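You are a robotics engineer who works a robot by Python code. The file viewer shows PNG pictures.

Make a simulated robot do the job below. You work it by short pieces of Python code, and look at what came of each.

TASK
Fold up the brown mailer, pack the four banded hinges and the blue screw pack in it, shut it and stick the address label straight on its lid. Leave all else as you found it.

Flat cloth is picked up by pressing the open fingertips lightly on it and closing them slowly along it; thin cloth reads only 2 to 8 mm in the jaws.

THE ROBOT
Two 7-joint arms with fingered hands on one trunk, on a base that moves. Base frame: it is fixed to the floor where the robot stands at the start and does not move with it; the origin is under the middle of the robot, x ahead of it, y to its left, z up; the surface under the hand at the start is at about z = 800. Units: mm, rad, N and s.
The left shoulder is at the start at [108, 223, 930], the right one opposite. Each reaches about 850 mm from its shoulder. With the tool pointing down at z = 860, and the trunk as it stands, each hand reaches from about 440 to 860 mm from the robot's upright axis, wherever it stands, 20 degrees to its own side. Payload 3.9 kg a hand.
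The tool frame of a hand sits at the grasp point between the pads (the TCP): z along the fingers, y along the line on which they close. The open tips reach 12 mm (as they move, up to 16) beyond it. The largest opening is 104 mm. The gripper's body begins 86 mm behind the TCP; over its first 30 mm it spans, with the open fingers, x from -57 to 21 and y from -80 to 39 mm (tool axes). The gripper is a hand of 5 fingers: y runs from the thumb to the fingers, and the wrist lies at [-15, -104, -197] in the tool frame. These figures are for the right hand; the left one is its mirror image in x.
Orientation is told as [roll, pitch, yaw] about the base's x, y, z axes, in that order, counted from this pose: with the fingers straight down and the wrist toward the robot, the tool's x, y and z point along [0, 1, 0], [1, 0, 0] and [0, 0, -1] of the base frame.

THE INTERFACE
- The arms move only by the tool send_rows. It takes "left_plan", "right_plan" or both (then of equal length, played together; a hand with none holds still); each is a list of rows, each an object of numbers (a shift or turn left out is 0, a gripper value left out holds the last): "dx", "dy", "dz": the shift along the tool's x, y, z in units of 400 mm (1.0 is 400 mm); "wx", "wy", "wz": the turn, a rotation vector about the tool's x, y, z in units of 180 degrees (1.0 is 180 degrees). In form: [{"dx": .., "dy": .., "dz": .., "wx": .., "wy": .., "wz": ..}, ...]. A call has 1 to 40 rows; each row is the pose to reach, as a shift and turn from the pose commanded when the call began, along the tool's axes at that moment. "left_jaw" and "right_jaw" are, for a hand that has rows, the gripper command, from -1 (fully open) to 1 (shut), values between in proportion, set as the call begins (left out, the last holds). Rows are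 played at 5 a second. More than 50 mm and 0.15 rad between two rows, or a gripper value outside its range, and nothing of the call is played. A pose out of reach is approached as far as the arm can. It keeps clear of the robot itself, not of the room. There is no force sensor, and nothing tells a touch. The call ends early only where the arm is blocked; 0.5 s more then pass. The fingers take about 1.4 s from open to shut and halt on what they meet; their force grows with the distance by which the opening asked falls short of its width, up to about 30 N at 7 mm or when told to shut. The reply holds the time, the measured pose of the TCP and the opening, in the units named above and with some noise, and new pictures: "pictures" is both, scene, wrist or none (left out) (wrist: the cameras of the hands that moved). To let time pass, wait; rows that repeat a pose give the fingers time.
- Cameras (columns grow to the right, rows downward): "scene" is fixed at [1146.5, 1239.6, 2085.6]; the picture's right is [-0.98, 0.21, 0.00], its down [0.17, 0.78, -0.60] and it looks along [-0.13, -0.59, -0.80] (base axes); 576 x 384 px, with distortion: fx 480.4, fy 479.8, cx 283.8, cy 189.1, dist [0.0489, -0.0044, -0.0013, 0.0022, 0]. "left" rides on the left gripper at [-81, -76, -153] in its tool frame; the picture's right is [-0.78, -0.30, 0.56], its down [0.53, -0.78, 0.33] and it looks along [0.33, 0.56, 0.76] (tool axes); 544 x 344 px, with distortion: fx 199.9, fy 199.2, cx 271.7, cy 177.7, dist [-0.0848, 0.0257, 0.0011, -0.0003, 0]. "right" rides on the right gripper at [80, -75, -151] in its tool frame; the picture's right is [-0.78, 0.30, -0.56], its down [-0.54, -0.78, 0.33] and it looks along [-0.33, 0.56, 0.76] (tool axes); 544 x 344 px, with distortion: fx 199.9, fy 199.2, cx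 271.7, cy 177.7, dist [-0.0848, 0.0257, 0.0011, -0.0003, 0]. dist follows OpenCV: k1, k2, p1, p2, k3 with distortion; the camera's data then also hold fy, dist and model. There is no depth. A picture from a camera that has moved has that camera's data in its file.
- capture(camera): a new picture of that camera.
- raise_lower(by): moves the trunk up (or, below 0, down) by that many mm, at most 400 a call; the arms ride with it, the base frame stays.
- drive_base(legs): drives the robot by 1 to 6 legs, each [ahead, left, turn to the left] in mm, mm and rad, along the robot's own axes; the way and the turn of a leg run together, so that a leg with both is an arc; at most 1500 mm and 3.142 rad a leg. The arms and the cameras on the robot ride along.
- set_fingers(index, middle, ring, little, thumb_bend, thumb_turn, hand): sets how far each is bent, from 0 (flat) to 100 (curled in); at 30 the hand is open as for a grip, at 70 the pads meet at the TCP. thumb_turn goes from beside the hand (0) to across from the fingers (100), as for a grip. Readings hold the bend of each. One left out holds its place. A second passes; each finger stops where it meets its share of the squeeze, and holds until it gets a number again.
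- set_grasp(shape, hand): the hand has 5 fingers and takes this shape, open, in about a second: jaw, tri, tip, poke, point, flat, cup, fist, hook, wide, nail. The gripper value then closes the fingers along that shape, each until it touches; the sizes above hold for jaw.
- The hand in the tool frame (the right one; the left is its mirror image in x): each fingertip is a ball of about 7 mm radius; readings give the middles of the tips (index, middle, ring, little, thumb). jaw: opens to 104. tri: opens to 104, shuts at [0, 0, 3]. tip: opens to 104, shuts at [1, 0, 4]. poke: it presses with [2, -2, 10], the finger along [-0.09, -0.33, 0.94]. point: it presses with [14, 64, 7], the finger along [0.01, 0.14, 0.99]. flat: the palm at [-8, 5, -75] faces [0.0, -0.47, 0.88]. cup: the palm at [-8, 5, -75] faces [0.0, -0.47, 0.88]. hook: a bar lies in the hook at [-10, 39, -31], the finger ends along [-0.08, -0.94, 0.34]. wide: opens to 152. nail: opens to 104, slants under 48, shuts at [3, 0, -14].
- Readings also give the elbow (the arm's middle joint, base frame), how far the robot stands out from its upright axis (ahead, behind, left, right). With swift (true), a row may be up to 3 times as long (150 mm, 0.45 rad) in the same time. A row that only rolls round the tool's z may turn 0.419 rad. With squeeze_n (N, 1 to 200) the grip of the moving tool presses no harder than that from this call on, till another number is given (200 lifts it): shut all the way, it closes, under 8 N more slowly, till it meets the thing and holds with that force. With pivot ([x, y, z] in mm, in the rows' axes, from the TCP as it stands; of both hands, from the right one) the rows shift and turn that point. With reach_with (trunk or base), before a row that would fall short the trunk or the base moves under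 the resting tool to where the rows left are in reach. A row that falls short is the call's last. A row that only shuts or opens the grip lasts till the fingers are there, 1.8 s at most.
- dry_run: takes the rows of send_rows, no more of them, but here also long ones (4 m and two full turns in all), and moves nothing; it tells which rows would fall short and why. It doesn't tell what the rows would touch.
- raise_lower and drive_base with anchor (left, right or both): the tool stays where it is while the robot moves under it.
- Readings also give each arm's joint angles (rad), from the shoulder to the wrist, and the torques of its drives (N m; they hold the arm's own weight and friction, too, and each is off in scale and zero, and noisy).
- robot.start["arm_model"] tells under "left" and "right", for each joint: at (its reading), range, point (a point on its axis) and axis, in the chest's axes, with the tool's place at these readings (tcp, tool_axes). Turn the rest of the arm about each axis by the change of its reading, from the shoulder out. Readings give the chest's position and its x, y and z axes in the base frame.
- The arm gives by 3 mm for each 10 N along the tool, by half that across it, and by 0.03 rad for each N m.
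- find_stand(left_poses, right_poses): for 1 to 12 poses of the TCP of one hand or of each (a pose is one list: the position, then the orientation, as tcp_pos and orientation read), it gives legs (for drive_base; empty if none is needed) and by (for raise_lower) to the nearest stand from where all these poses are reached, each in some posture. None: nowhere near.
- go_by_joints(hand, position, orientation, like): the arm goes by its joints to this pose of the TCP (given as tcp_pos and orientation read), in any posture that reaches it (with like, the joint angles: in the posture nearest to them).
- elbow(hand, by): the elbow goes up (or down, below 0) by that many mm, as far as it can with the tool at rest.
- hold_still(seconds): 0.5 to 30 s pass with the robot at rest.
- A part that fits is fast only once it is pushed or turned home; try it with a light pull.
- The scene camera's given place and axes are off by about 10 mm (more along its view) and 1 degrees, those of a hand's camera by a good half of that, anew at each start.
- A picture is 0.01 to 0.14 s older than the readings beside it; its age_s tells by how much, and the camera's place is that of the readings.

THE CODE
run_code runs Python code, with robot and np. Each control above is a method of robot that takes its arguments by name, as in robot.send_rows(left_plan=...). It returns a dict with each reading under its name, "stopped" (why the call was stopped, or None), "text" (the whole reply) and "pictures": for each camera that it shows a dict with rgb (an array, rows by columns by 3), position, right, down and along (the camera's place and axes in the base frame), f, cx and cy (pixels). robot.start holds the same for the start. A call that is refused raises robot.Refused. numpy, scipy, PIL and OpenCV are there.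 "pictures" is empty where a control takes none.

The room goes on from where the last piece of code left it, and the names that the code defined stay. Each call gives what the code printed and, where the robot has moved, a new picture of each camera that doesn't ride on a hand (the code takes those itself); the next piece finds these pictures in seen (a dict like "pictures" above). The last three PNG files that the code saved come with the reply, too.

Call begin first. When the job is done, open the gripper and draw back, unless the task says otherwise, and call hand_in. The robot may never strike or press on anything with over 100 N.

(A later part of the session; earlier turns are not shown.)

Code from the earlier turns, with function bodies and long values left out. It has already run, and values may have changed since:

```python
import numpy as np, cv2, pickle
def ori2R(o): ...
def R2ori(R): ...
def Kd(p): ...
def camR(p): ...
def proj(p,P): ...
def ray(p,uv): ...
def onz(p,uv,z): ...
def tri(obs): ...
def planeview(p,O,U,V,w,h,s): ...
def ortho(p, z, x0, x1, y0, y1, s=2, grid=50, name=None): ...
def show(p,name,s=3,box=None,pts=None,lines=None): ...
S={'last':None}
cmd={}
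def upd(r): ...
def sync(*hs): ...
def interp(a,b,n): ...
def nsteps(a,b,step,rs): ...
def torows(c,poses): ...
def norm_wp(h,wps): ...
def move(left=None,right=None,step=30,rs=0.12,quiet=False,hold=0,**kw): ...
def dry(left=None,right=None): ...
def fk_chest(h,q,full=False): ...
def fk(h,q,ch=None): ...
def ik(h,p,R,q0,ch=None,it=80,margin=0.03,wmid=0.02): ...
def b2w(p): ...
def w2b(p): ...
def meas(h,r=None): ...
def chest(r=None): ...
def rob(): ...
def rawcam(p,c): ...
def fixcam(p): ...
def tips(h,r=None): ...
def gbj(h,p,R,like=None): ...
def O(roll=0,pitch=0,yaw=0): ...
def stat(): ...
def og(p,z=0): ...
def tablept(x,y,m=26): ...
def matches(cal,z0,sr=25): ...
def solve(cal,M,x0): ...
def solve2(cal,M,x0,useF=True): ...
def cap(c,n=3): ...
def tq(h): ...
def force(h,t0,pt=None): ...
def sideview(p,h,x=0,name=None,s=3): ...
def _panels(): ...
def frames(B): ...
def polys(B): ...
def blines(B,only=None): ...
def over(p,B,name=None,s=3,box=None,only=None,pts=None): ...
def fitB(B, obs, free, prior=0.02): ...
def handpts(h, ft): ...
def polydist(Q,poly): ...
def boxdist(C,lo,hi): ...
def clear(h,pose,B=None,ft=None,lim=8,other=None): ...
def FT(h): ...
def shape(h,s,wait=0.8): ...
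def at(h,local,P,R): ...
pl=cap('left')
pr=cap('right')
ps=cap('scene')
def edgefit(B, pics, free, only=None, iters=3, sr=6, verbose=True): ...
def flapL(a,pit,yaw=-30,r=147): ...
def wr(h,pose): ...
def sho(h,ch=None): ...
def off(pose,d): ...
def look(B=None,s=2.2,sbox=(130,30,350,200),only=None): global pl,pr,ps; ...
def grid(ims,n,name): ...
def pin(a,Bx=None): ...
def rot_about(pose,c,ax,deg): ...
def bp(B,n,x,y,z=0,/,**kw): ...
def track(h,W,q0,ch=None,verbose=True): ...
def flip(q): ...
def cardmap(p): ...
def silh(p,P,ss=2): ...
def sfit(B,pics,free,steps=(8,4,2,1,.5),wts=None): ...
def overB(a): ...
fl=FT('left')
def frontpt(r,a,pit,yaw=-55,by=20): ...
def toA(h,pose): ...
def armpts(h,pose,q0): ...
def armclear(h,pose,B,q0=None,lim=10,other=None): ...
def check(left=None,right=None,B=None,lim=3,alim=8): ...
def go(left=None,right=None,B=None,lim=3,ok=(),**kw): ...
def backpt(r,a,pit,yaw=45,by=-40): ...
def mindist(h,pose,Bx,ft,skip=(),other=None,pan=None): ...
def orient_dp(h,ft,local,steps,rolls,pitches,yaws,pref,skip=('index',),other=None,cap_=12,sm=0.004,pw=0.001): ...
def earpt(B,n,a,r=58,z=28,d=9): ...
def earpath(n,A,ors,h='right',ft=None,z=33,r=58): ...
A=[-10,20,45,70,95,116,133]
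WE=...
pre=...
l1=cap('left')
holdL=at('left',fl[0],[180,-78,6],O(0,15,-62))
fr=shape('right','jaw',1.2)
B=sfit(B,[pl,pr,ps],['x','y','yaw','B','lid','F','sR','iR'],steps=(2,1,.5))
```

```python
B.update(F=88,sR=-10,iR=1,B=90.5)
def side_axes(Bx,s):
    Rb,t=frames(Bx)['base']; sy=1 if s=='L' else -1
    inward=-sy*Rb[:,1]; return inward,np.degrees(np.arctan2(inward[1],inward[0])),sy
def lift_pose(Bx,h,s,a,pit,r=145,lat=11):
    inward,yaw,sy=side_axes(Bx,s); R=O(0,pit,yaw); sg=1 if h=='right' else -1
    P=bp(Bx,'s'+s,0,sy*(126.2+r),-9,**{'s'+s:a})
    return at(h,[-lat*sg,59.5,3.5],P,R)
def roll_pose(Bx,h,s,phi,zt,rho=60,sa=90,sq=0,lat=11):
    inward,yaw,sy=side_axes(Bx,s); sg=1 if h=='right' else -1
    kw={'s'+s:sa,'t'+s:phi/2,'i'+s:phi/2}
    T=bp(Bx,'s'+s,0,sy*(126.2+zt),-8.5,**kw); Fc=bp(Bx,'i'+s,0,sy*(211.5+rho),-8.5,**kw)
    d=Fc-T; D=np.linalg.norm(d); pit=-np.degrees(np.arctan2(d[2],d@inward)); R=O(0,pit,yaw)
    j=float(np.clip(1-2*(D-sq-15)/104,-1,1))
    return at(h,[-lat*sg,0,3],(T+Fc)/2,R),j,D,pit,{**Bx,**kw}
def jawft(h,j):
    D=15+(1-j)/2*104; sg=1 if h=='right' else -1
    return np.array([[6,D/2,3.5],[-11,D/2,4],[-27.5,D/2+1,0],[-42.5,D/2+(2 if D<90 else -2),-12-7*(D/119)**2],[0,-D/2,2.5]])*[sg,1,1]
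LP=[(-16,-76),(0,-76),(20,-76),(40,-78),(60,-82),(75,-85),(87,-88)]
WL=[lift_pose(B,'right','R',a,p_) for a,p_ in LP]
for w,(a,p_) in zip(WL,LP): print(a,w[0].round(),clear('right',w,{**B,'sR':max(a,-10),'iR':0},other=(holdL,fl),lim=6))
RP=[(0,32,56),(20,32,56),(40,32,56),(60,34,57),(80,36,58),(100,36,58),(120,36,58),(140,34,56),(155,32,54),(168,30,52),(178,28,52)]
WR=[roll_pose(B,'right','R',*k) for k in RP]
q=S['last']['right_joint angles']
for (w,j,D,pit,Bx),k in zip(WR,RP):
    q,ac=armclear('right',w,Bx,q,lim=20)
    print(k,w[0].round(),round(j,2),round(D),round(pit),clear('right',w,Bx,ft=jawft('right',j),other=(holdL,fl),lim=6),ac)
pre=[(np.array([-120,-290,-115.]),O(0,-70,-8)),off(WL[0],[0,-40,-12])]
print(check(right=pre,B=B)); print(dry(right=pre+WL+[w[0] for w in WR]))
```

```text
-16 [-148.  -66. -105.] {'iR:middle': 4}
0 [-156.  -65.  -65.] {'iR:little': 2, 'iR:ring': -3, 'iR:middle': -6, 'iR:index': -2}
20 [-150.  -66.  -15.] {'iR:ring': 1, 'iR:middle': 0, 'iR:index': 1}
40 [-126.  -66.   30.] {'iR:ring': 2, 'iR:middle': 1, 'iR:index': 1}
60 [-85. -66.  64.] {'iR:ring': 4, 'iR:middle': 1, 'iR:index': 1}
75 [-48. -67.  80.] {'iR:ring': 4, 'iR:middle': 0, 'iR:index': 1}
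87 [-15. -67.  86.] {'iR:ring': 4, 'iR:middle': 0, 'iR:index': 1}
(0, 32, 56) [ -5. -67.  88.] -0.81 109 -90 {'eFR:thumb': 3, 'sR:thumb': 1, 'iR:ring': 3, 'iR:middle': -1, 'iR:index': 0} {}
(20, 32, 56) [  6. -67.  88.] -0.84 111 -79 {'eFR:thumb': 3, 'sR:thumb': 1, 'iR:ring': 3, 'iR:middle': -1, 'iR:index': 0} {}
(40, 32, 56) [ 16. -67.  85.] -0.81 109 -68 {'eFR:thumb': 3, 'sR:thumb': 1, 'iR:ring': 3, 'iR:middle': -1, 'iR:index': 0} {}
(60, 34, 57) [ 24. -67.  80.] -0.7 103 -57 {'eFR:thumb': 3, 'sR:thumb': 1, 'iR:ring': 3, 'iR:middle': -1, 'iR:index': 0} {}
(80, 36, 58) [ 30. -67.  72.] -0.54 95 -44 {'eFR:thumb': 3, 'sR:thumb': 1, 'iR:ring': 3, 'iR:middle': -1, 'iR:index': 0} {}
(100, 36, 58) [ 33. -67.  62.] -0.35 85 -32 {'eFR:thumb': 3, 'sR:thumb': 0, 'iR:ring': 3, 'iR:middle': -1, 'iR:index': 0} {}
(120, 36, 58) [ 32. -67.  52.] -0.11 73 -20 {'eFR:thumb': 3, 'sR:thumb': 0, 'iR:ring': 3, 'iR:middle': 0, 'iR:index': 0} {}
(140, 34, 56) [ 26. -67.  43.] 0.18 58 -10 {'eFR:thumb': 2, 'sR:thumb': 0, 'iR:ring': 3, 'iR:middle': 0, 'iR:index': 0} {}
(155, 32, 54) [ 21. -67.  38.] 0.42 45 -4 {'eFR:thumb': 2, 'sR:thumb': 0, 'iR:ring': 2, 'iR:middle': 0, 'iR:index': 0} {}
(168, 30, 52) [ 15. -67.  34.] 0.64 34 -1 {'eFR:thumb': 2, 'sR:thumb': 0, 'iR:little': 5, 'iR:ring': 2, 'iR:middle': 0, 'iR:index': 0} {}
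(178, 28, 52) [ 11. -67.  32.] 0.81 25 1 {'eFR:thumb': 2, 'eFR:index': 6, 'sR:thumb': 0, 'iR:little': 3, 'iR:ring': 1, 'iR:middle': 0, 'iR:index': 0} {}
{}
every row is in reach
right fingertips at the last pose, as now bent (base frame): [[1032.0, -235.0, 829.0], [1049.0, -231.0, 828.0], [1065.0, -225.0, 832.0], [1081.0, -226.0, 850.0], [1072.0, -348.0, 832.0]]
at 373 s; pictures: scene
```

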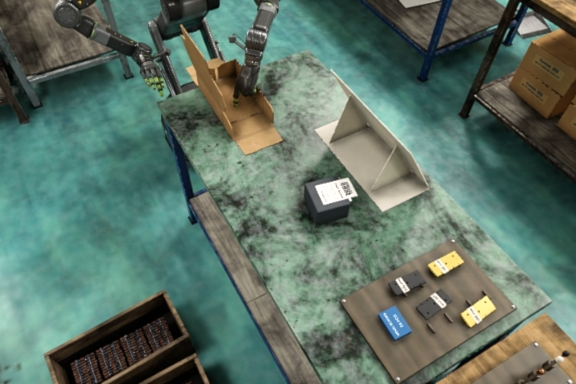

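```python
go(right=pre,B=B,step=25); go(right=WL[0],step=12)
go(right=WL[1:],step=12)
w,j,D,pit,Bx=WR[0]
go(right=w,step=5,right_jaw=j)
look(Bx,sbox=(90,0,330,200))
```

```text
right at [-151.3 -105.6 -115.3] err [-3.6 -0.   1.2] rot 0.002 w 101.4 t 376.3
right at [-150.9  -66.  -104. ] err [-3.2 -0.5  0.5] rot 0.003 w 101.4 t 377.5
right at [-17.4 -67.8  85.4] err [-2.1 -0.9 -0.6] rot 0.005 w 102.0 t 383.2
right at [ -6.5 -66.8  88.8] err [-1.9  0.1  1.1] rot 0.006 w 99.5 t 384.3
at 384 s; pictures: scene, a.png, b.png, c.png
```

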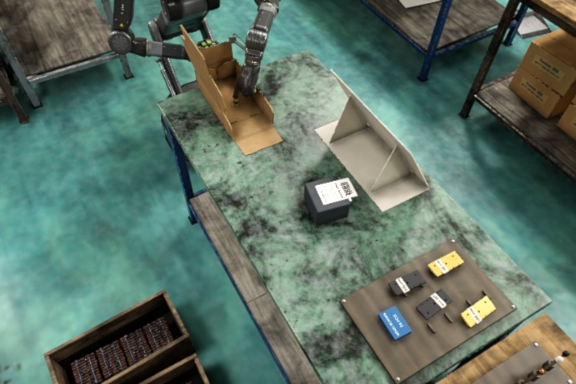

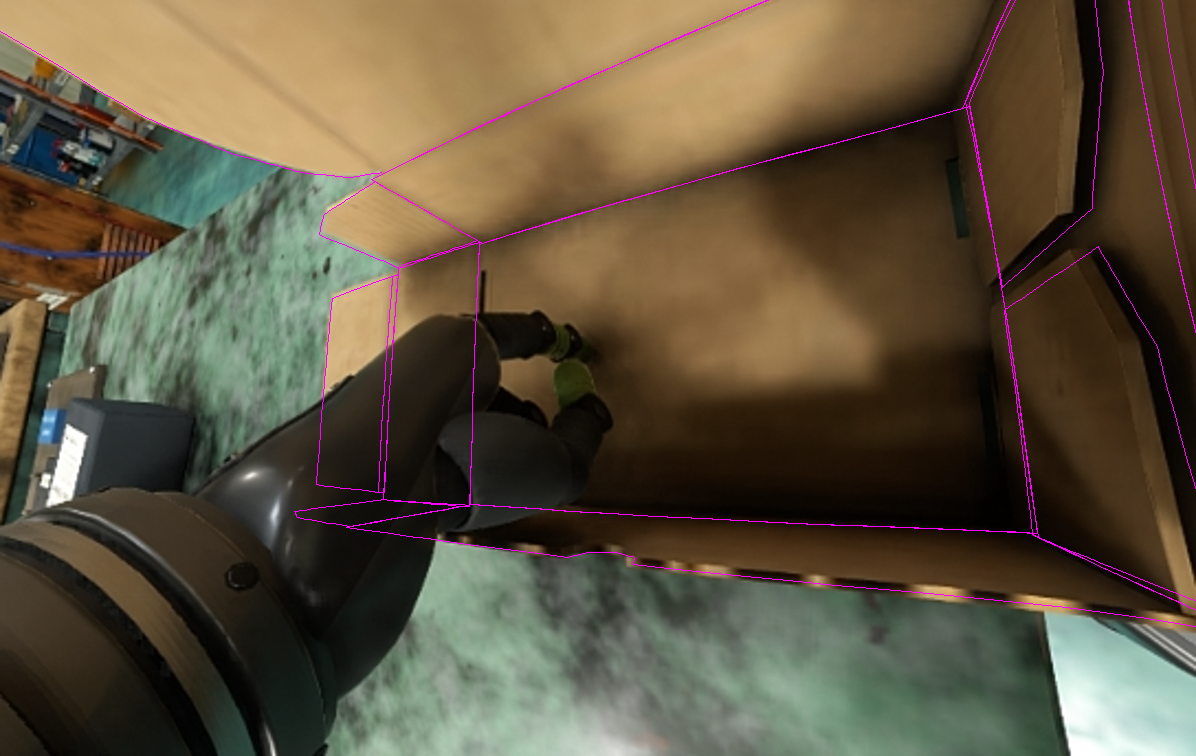

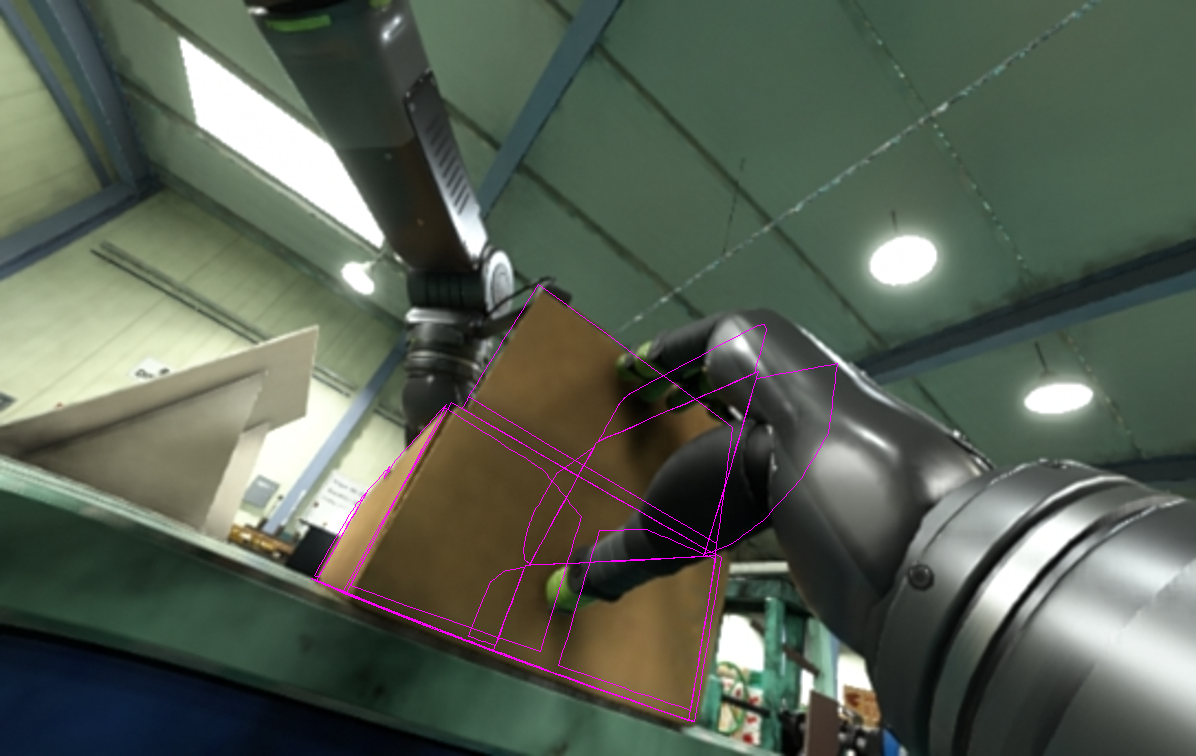

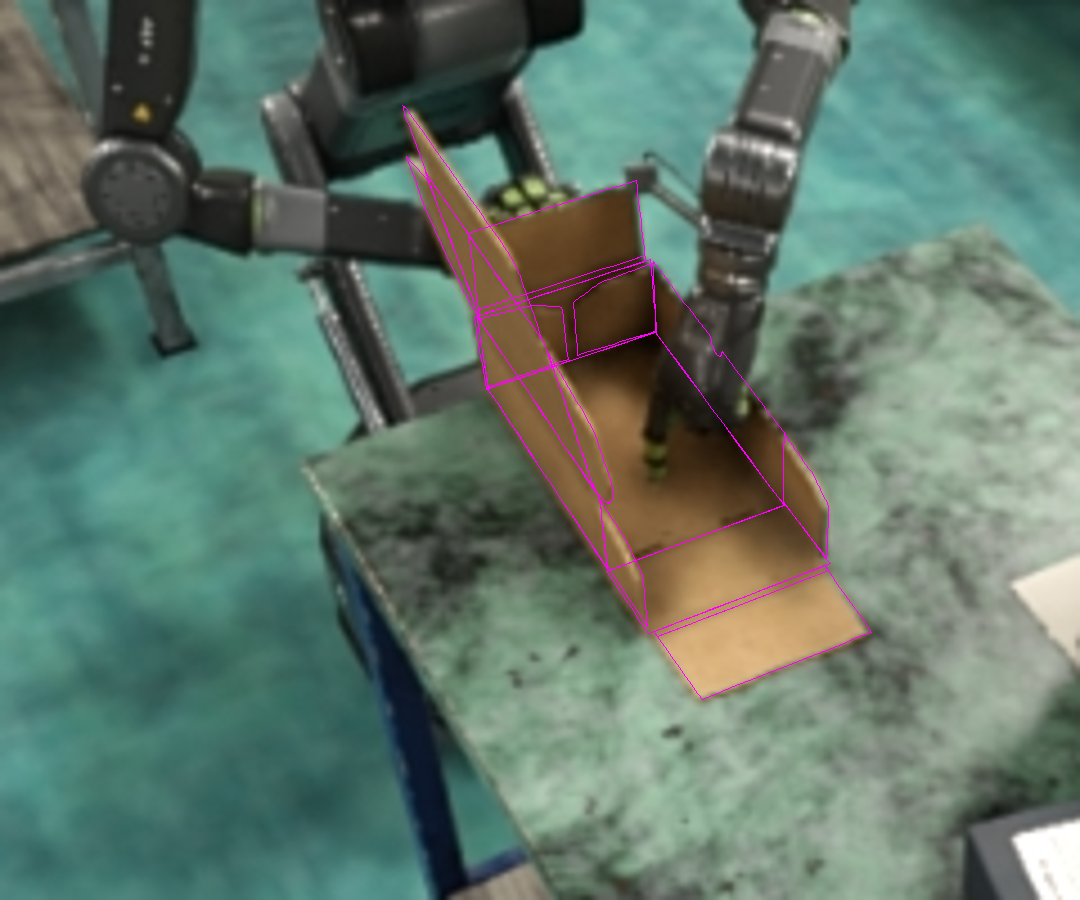

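```python
pics=[]
for w,j,D,pit,Bx in WR[1:7]:
    go(right=off(w,[-1,0,0]),step=6,rs=0.07,right_jaw=j,quiet=True); print(round(D),S['last']['right_width'],(meas('right')[0]-cmd['right'][0]).round(1),FT('right')[[1,4]].ravel())
    pics.append(over(cap('left'),Bx,s=1.0))
look(Bx,sbox=(90,0,330,200)); grid(pics,3,'c.png')
```

```text
111 93.3 [-2.4 -1.5  0.1] [-10.8  56.    4.2   0.5 -55.6   3.5]
109 91.5 [-2.2 -1.1  0.3] [-11.5  54.9   4.2  -0.1 -54.7   4. ]
103 87.9 [-1.5 -0.5  0.2] [-10.8  50.9   4.    0.6 -52.3   3.3]
95 80.6 [-0.5  0.4  0.2] [-11.4  48.5   3.8   0.4 -52.    2. ]
85 64.4 [-1.7  0.2  0.6] [-11.1  43.1   3.7  -0.8 -35.7   3.8]
73 51.2 [-1.9 -1.1  1.1] [-10.3  37.4   3.9  -0.5 -27.6   3.3]
at 391 s; pictures: scene, a.png, b.png, c.png
```

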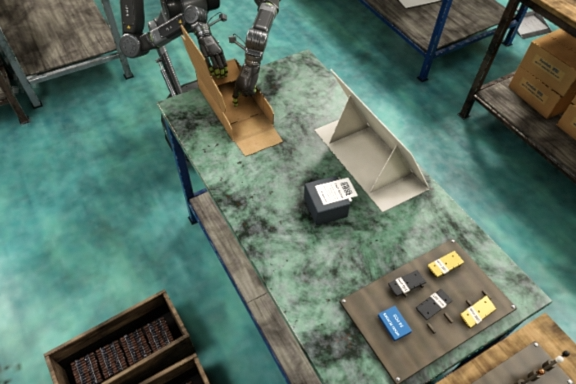

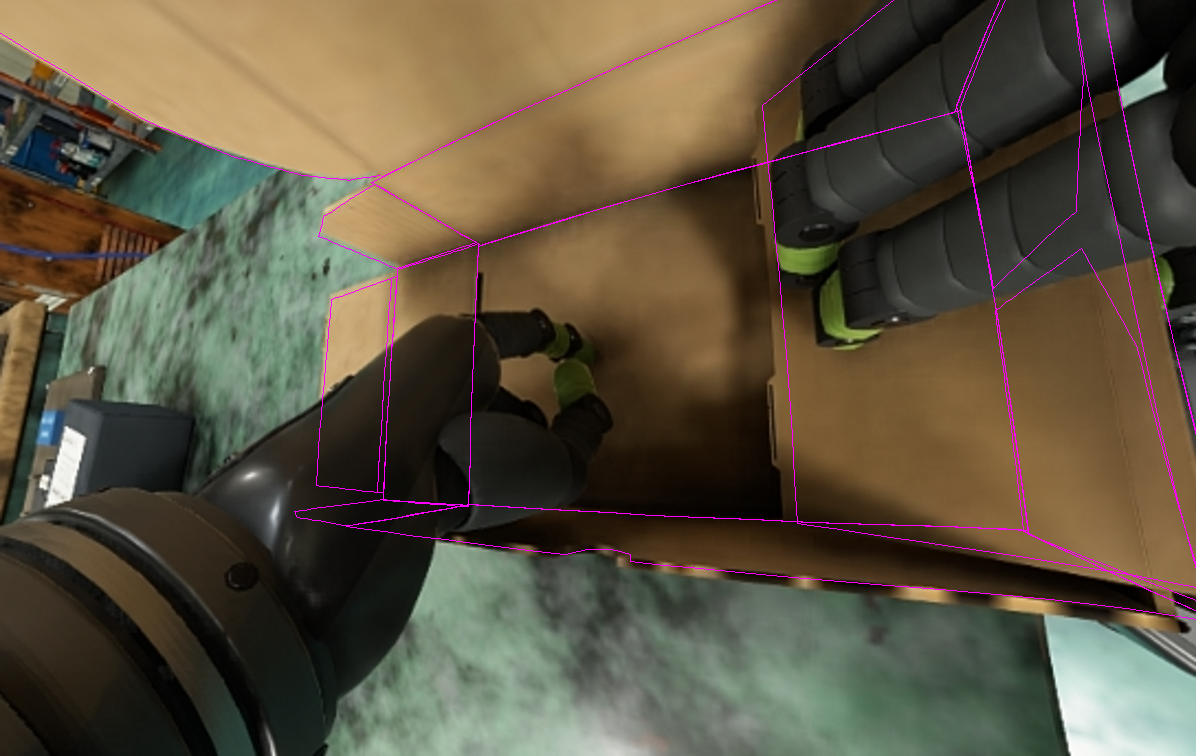

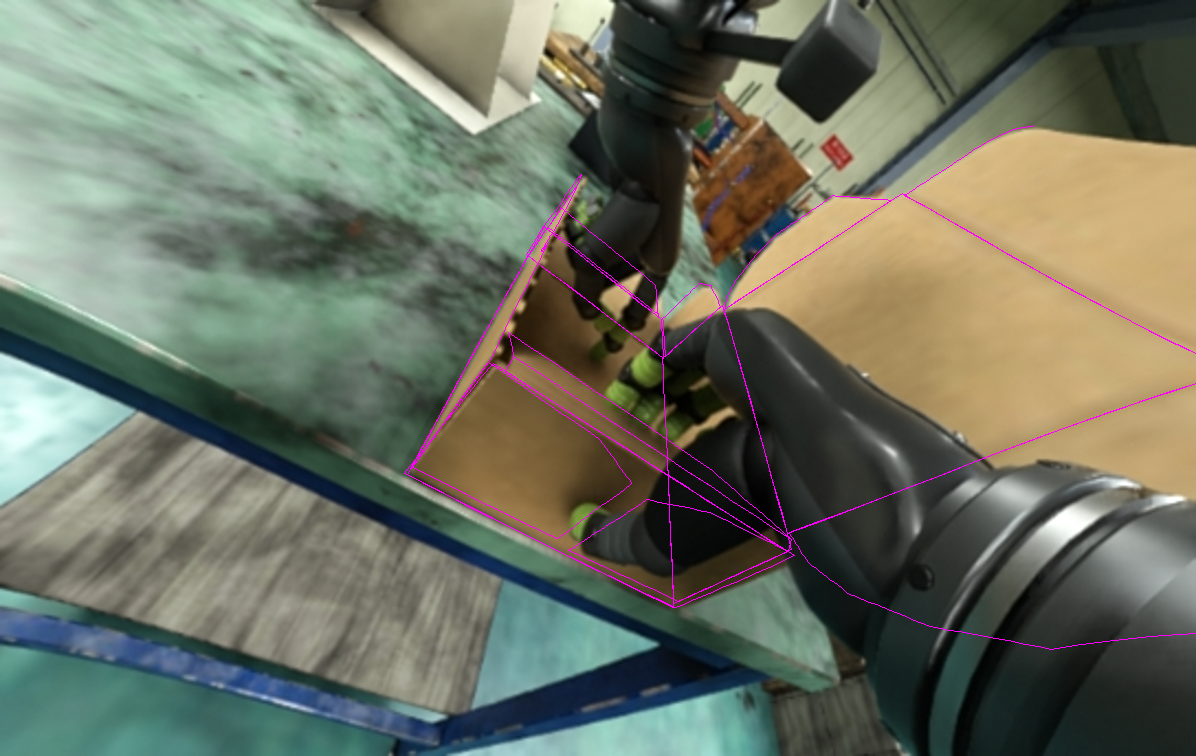

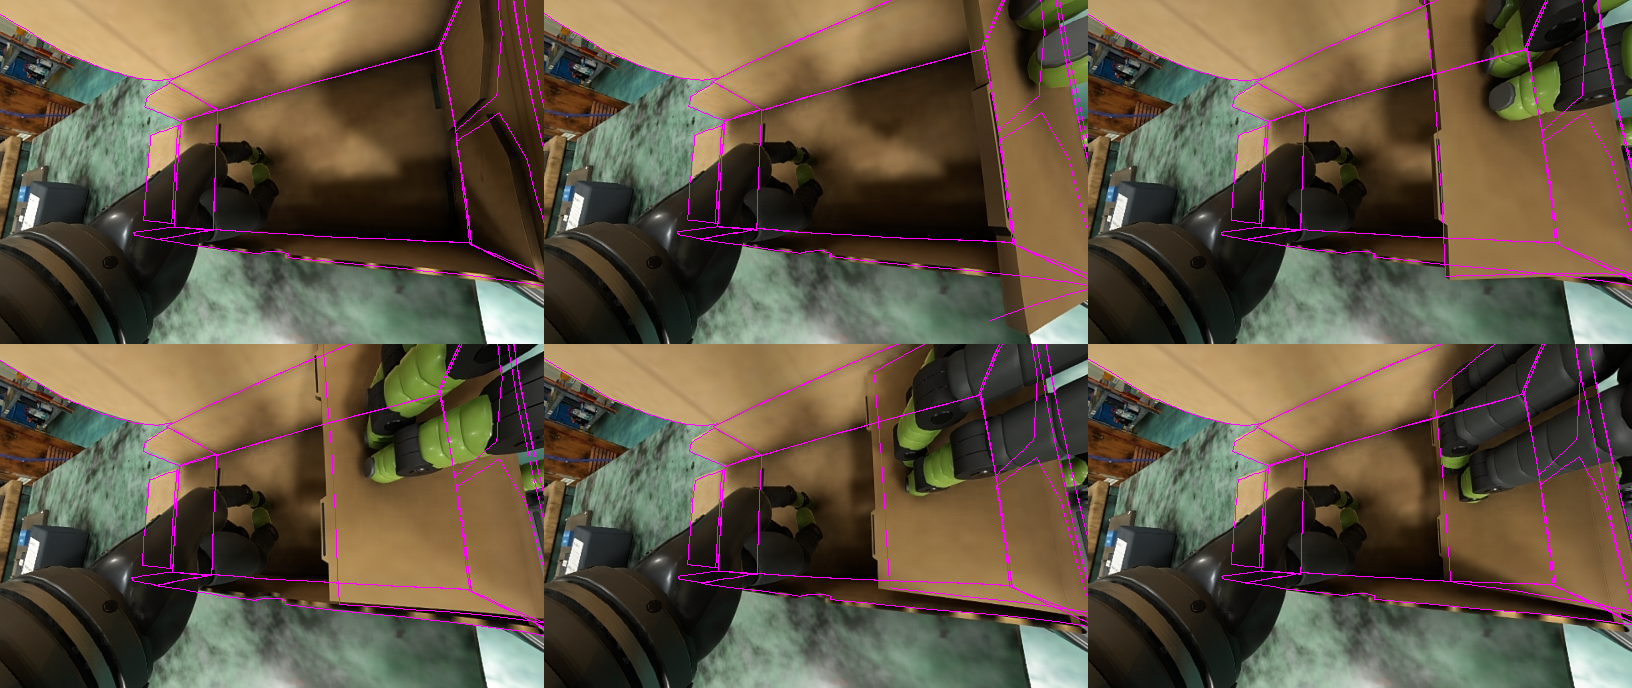

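```python
def thumb_err(h,Bx,s,off_=9.5):
    inward,yaw,sy=side_axes(Bx,s); return (tips(h)[4]-bp(Bx,'base',0,sy*126.2))@inward+off_
inward=side_axes(B,'R')[0]
print(thumb_err('right',B,'R'))
pics=[]; corr=-1-thumb_err('right',B,'R')*0.7
for w,j,D,pit,Bx in WR[7:]:
    go(right=off(w,inward*corr),step=5,rs=0.06,right_jaw=j,quiet=True); e=thumb_err('right',B,'R')
    print(round(D),S['last']['right_width'],(meas('right')[0]-cmd['right'][0]).round(1),FT('right')[[1,4]].ravel(),round(e,1),round(corr,1))
    corr-=0.7*e
    pics.append(over(cap('left'),Bx,s=1.4))
look(Bx,sbox=(90,0,330,200)); grid(pics,2,'c.png')
```

```text
6.456224350890279
58 43.7 [-0.8 -0.2  0.2] [-10.8  33.9   3.5   1.  -20.4   1.9] 2.8 -5.5
45 35.4 [-0.6  0.5  0.9] [-11.1  25.8   4.7   1.6 -16.    0.8] -0.7 -7.5
34 28.7 [ 1.4 -0.2  4.1] [-11.   23.7   3.    1.6  -9.3  -0.2] 3.0 -7.0
25 27.9 [ 1.2 -0.4  7.2] [-11.   23.7   3.    0.9 -10.5   0.1] -4.8 -9.1
at 396 s; pictures: scene, a.png, b.png, c.png
```

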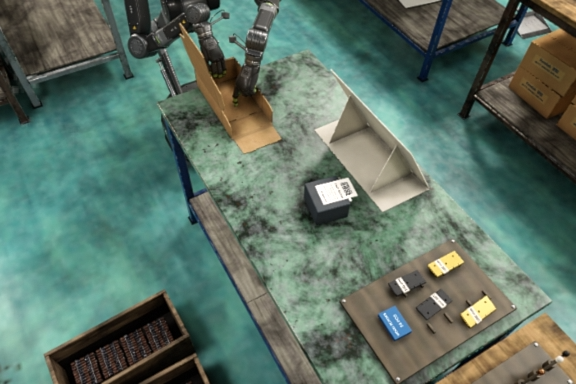

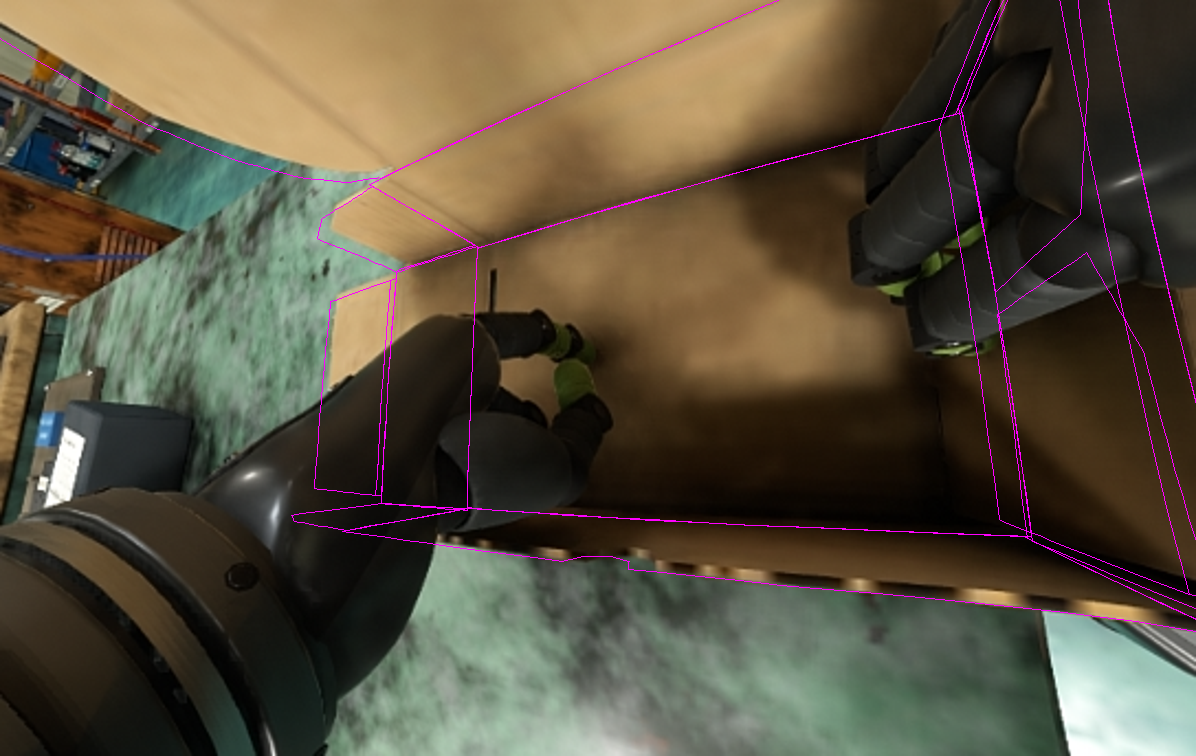

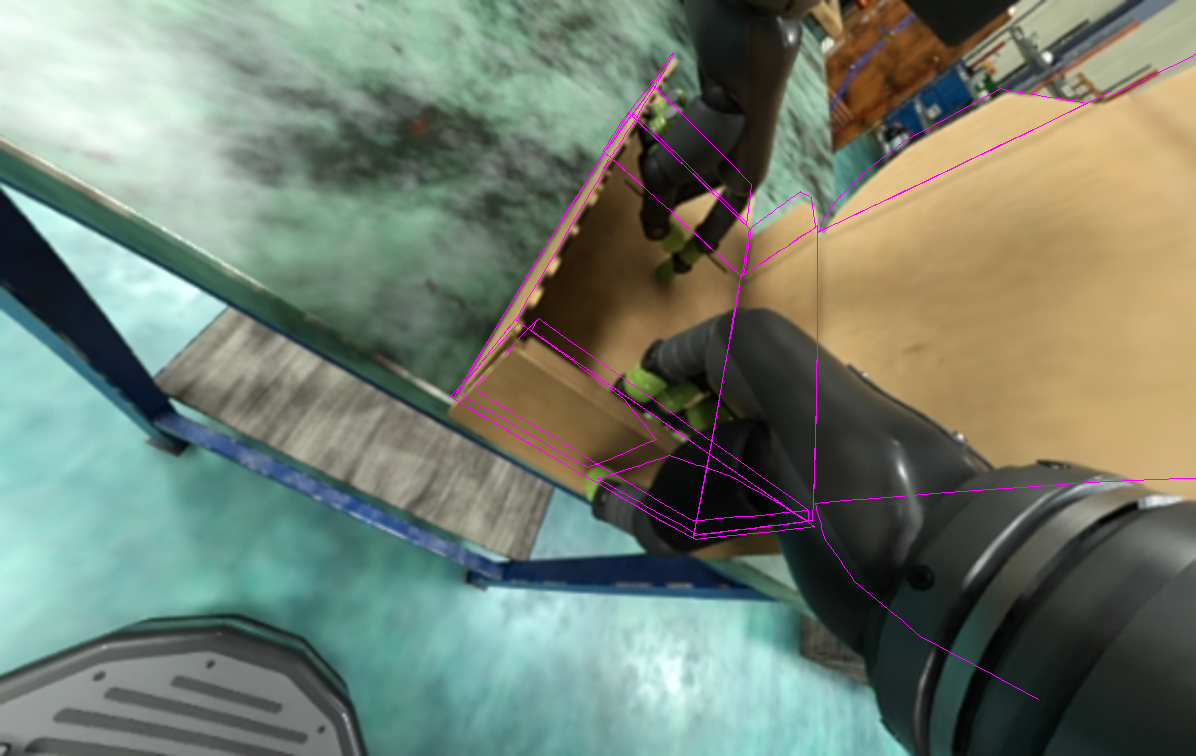

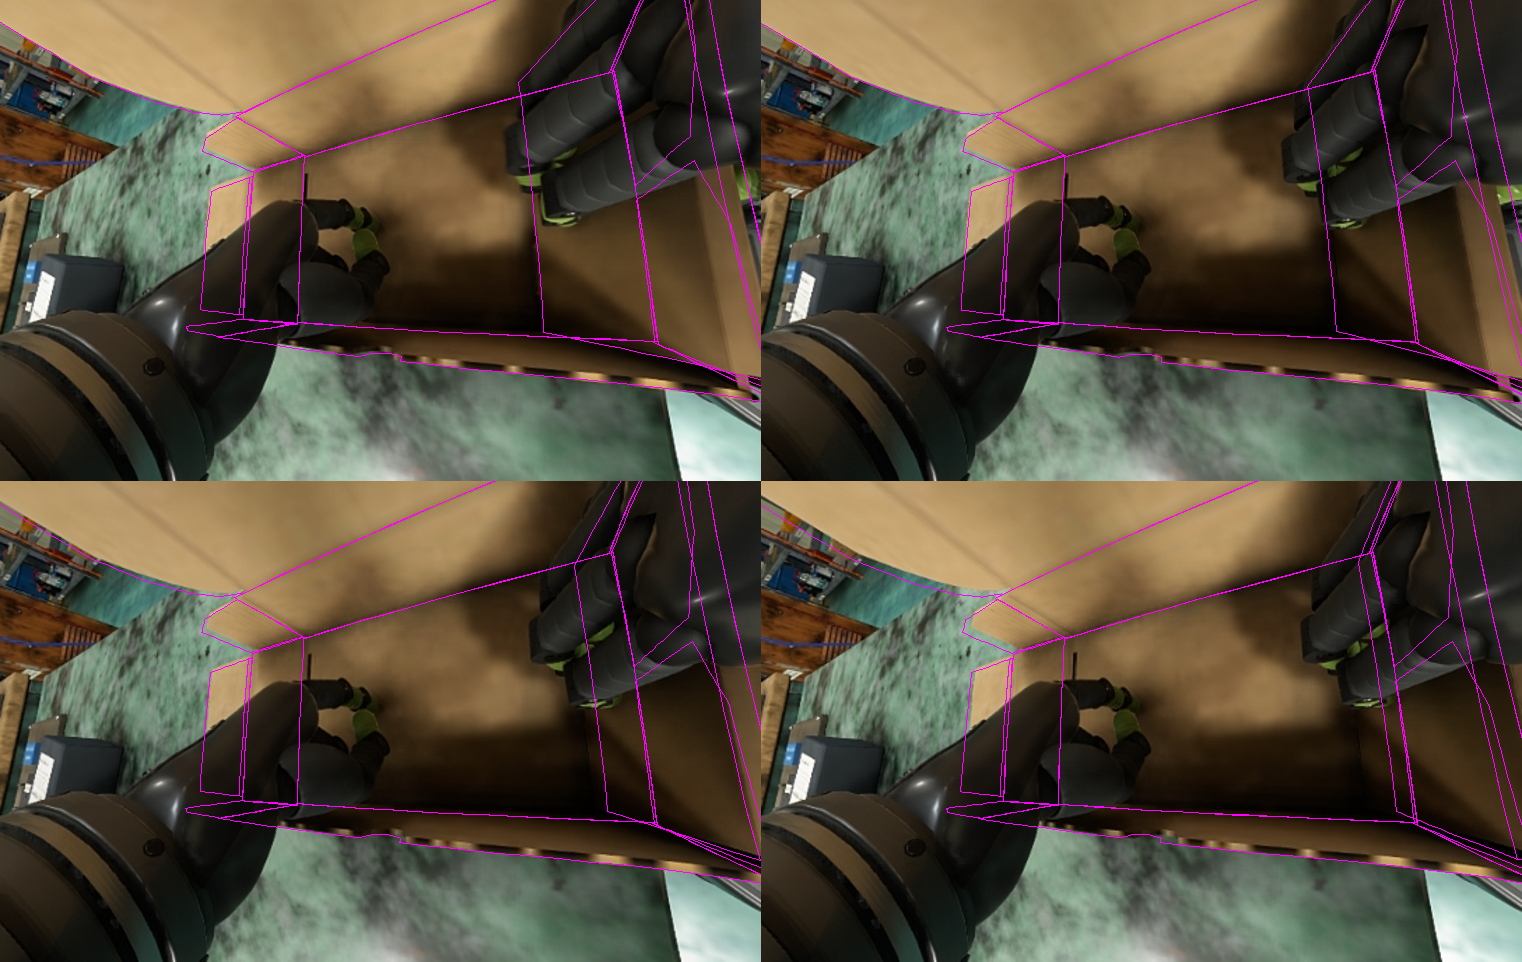

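```python
def bright(p,g=0.5):
    q=dict(p); q['rgb']=(255*(p['rgb']/255.)**g).astype(np.uint8); return q
p1=pl
print(force('right',tq('right')*0).round(1))
go(right=off(cmd['right'],[0,0,9]),step=3,hold=2); print(FT('right'))
look(); B=sfit({**Bx,'x':126,'tR':82,'iR':82},[pl,pr,ps],['x','y','yaw','B','lid','F'],steps=(4,2,1,.5))
grid([over(bright(p1),B,s=4,box=(340,20,544,300),only=['base']),over(bright(pl),B,s=4,box=(340,20,544,300),only=['base'])],2,'a.png'); over(bright(pr,.7),B,'b.png',5,box=(180,110,400,280),only=['base','sR','F'])
```

```text
[16.7  1.7 -5.7]
right at [  1.4 -66.   39. ] err [-0.5  1.  -1.8] rot 0.001 w 26.3 t 396.9
[[  6.1  22.2   4.3]
 [-10.4  21.7   3.9]
 [-27.6  22.3  -0.2]
 [-43.4  18.2 -11.8]
 [  0.5 -10.8   0.9]]
{'x': 121.0, 'y': -79.75, 'yaw': -91.05, 'B': 89.5, 'lid': -6.5, 'F': 88.0}
at 397 s; pictures: scene, c.png, a.png, b.png
```

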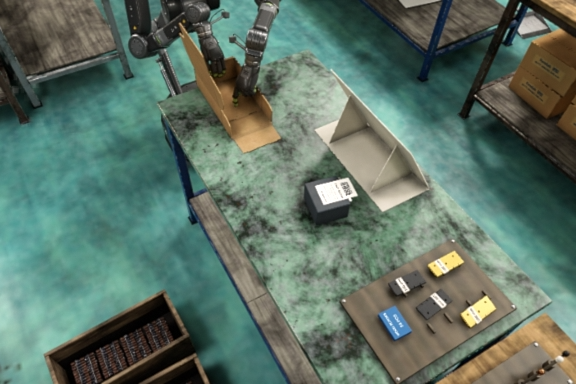

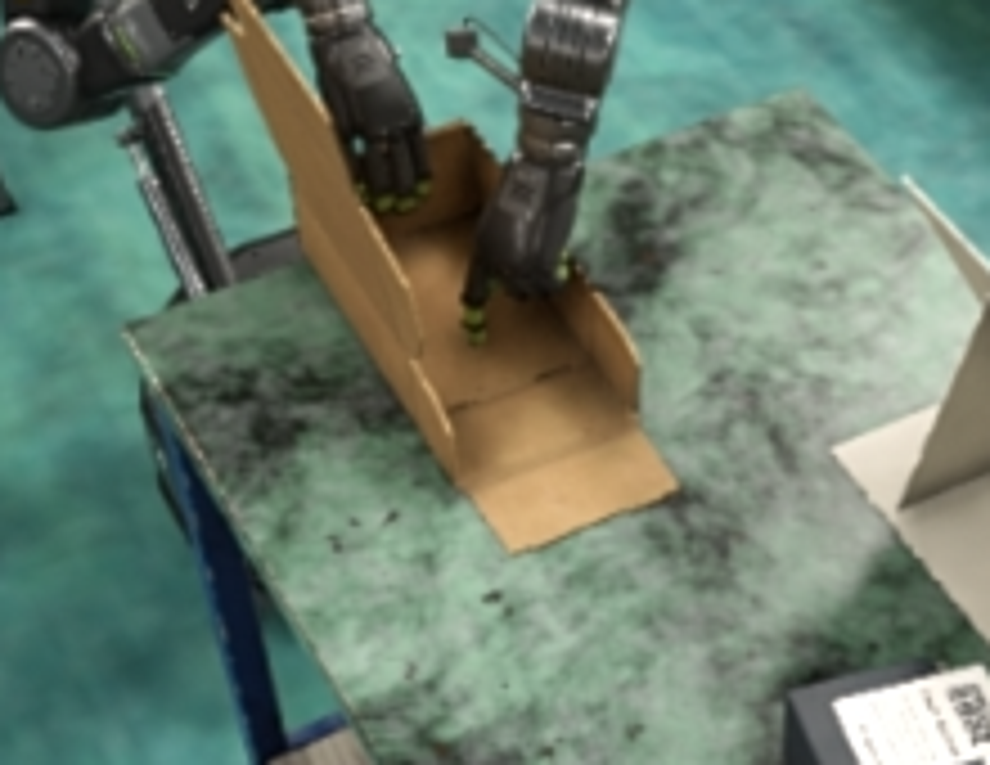

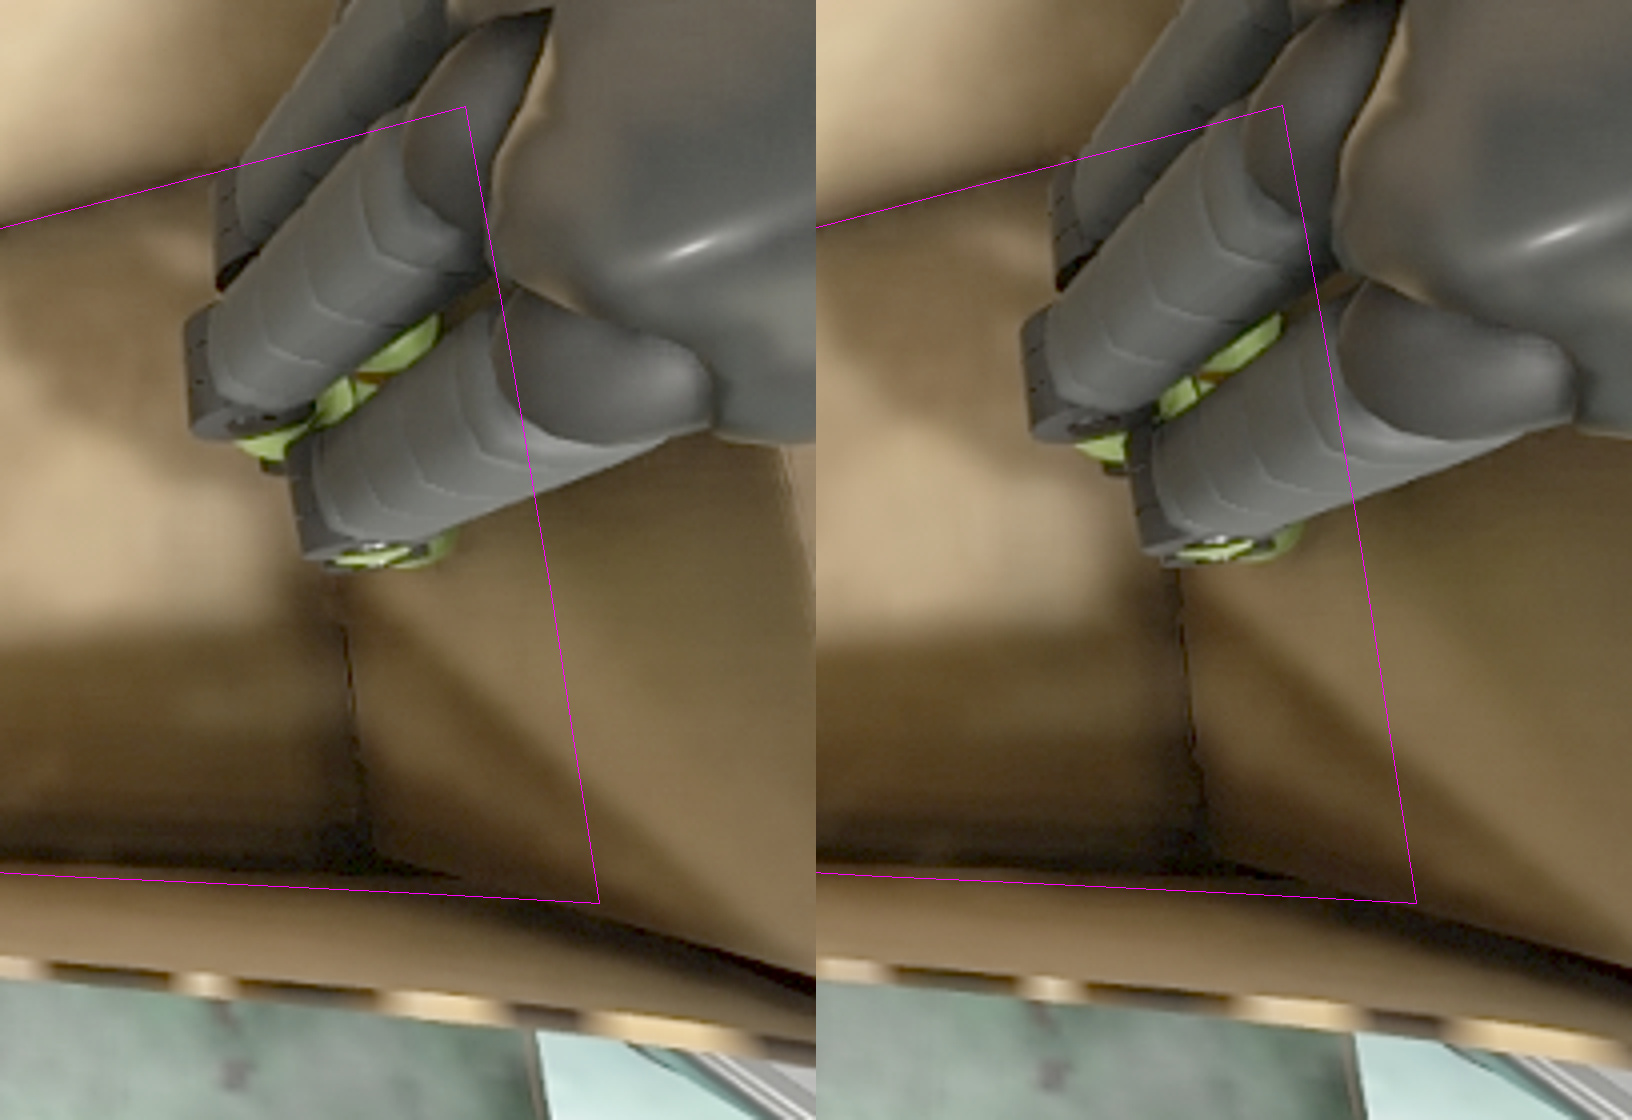

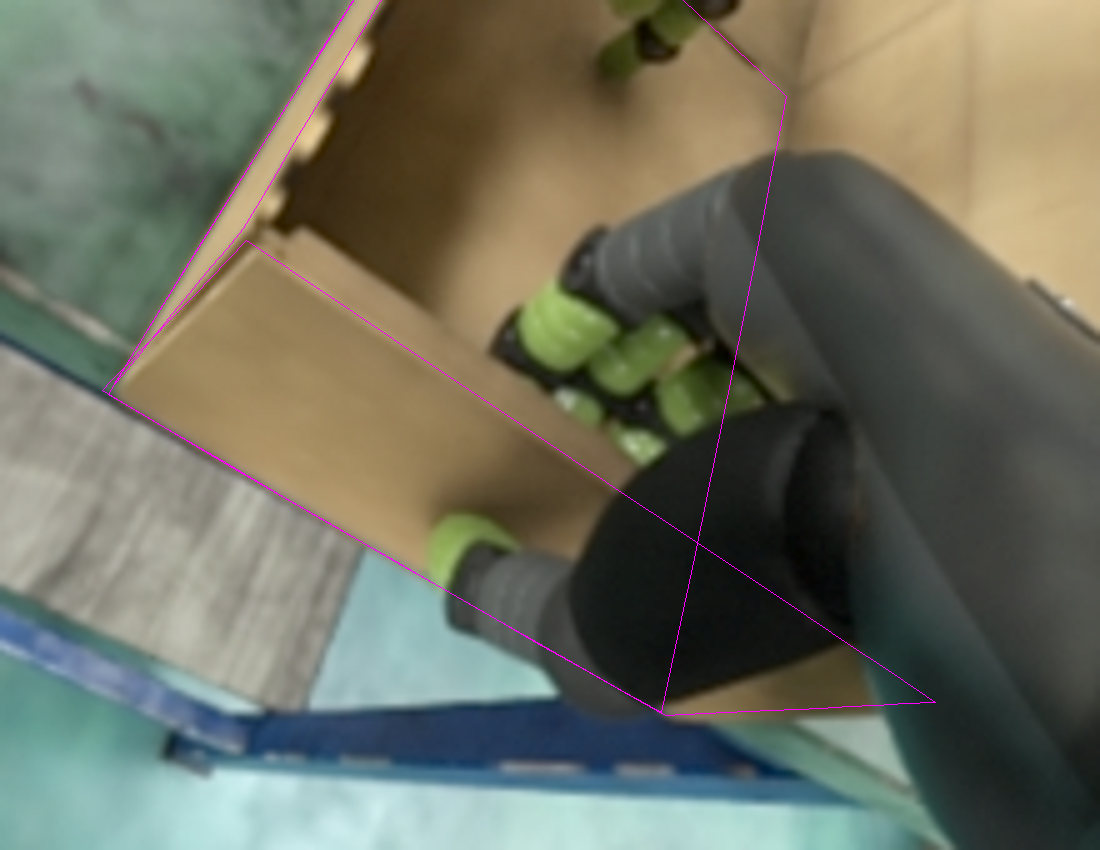

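```python
go(right=off(cmd['right'],[0,0,2]),step=3,hold=6,right_jaw=1,squeeze_n=30); print(FT('right'),tips('right').round(1))
look(); 
over(bright(pl),B,'a.png',s=4,box=(300,20,544,300),only=['base']); over(bright(pr,.7),B,'b.png',5,box=(180,110,400,280),only=['base','sR','F'])
```

```text
right at [ -0.  -67.9  43.2] err [-1.9 -0.9  0.4] rot 0.003 w 19.9 t 398.5
[[  7.3  17.1   2.8]
 [-11.4  17.6   3.3]
 [-26.8  19.   -0.8]
 [-43.1  15.4 -11.6]
 [  0.5  -9.4  -0.7]] [[  17.1  -60.8   40.1]
 [  17.4  -79.5   39.6]
 [  18.7  -94.9   43.7]
 [  15.1 -111.1   54.6]
 [  -9.4  -67.3   44. ]]
at 399 s; pictures: scene, c.png, a.png, b.png
```

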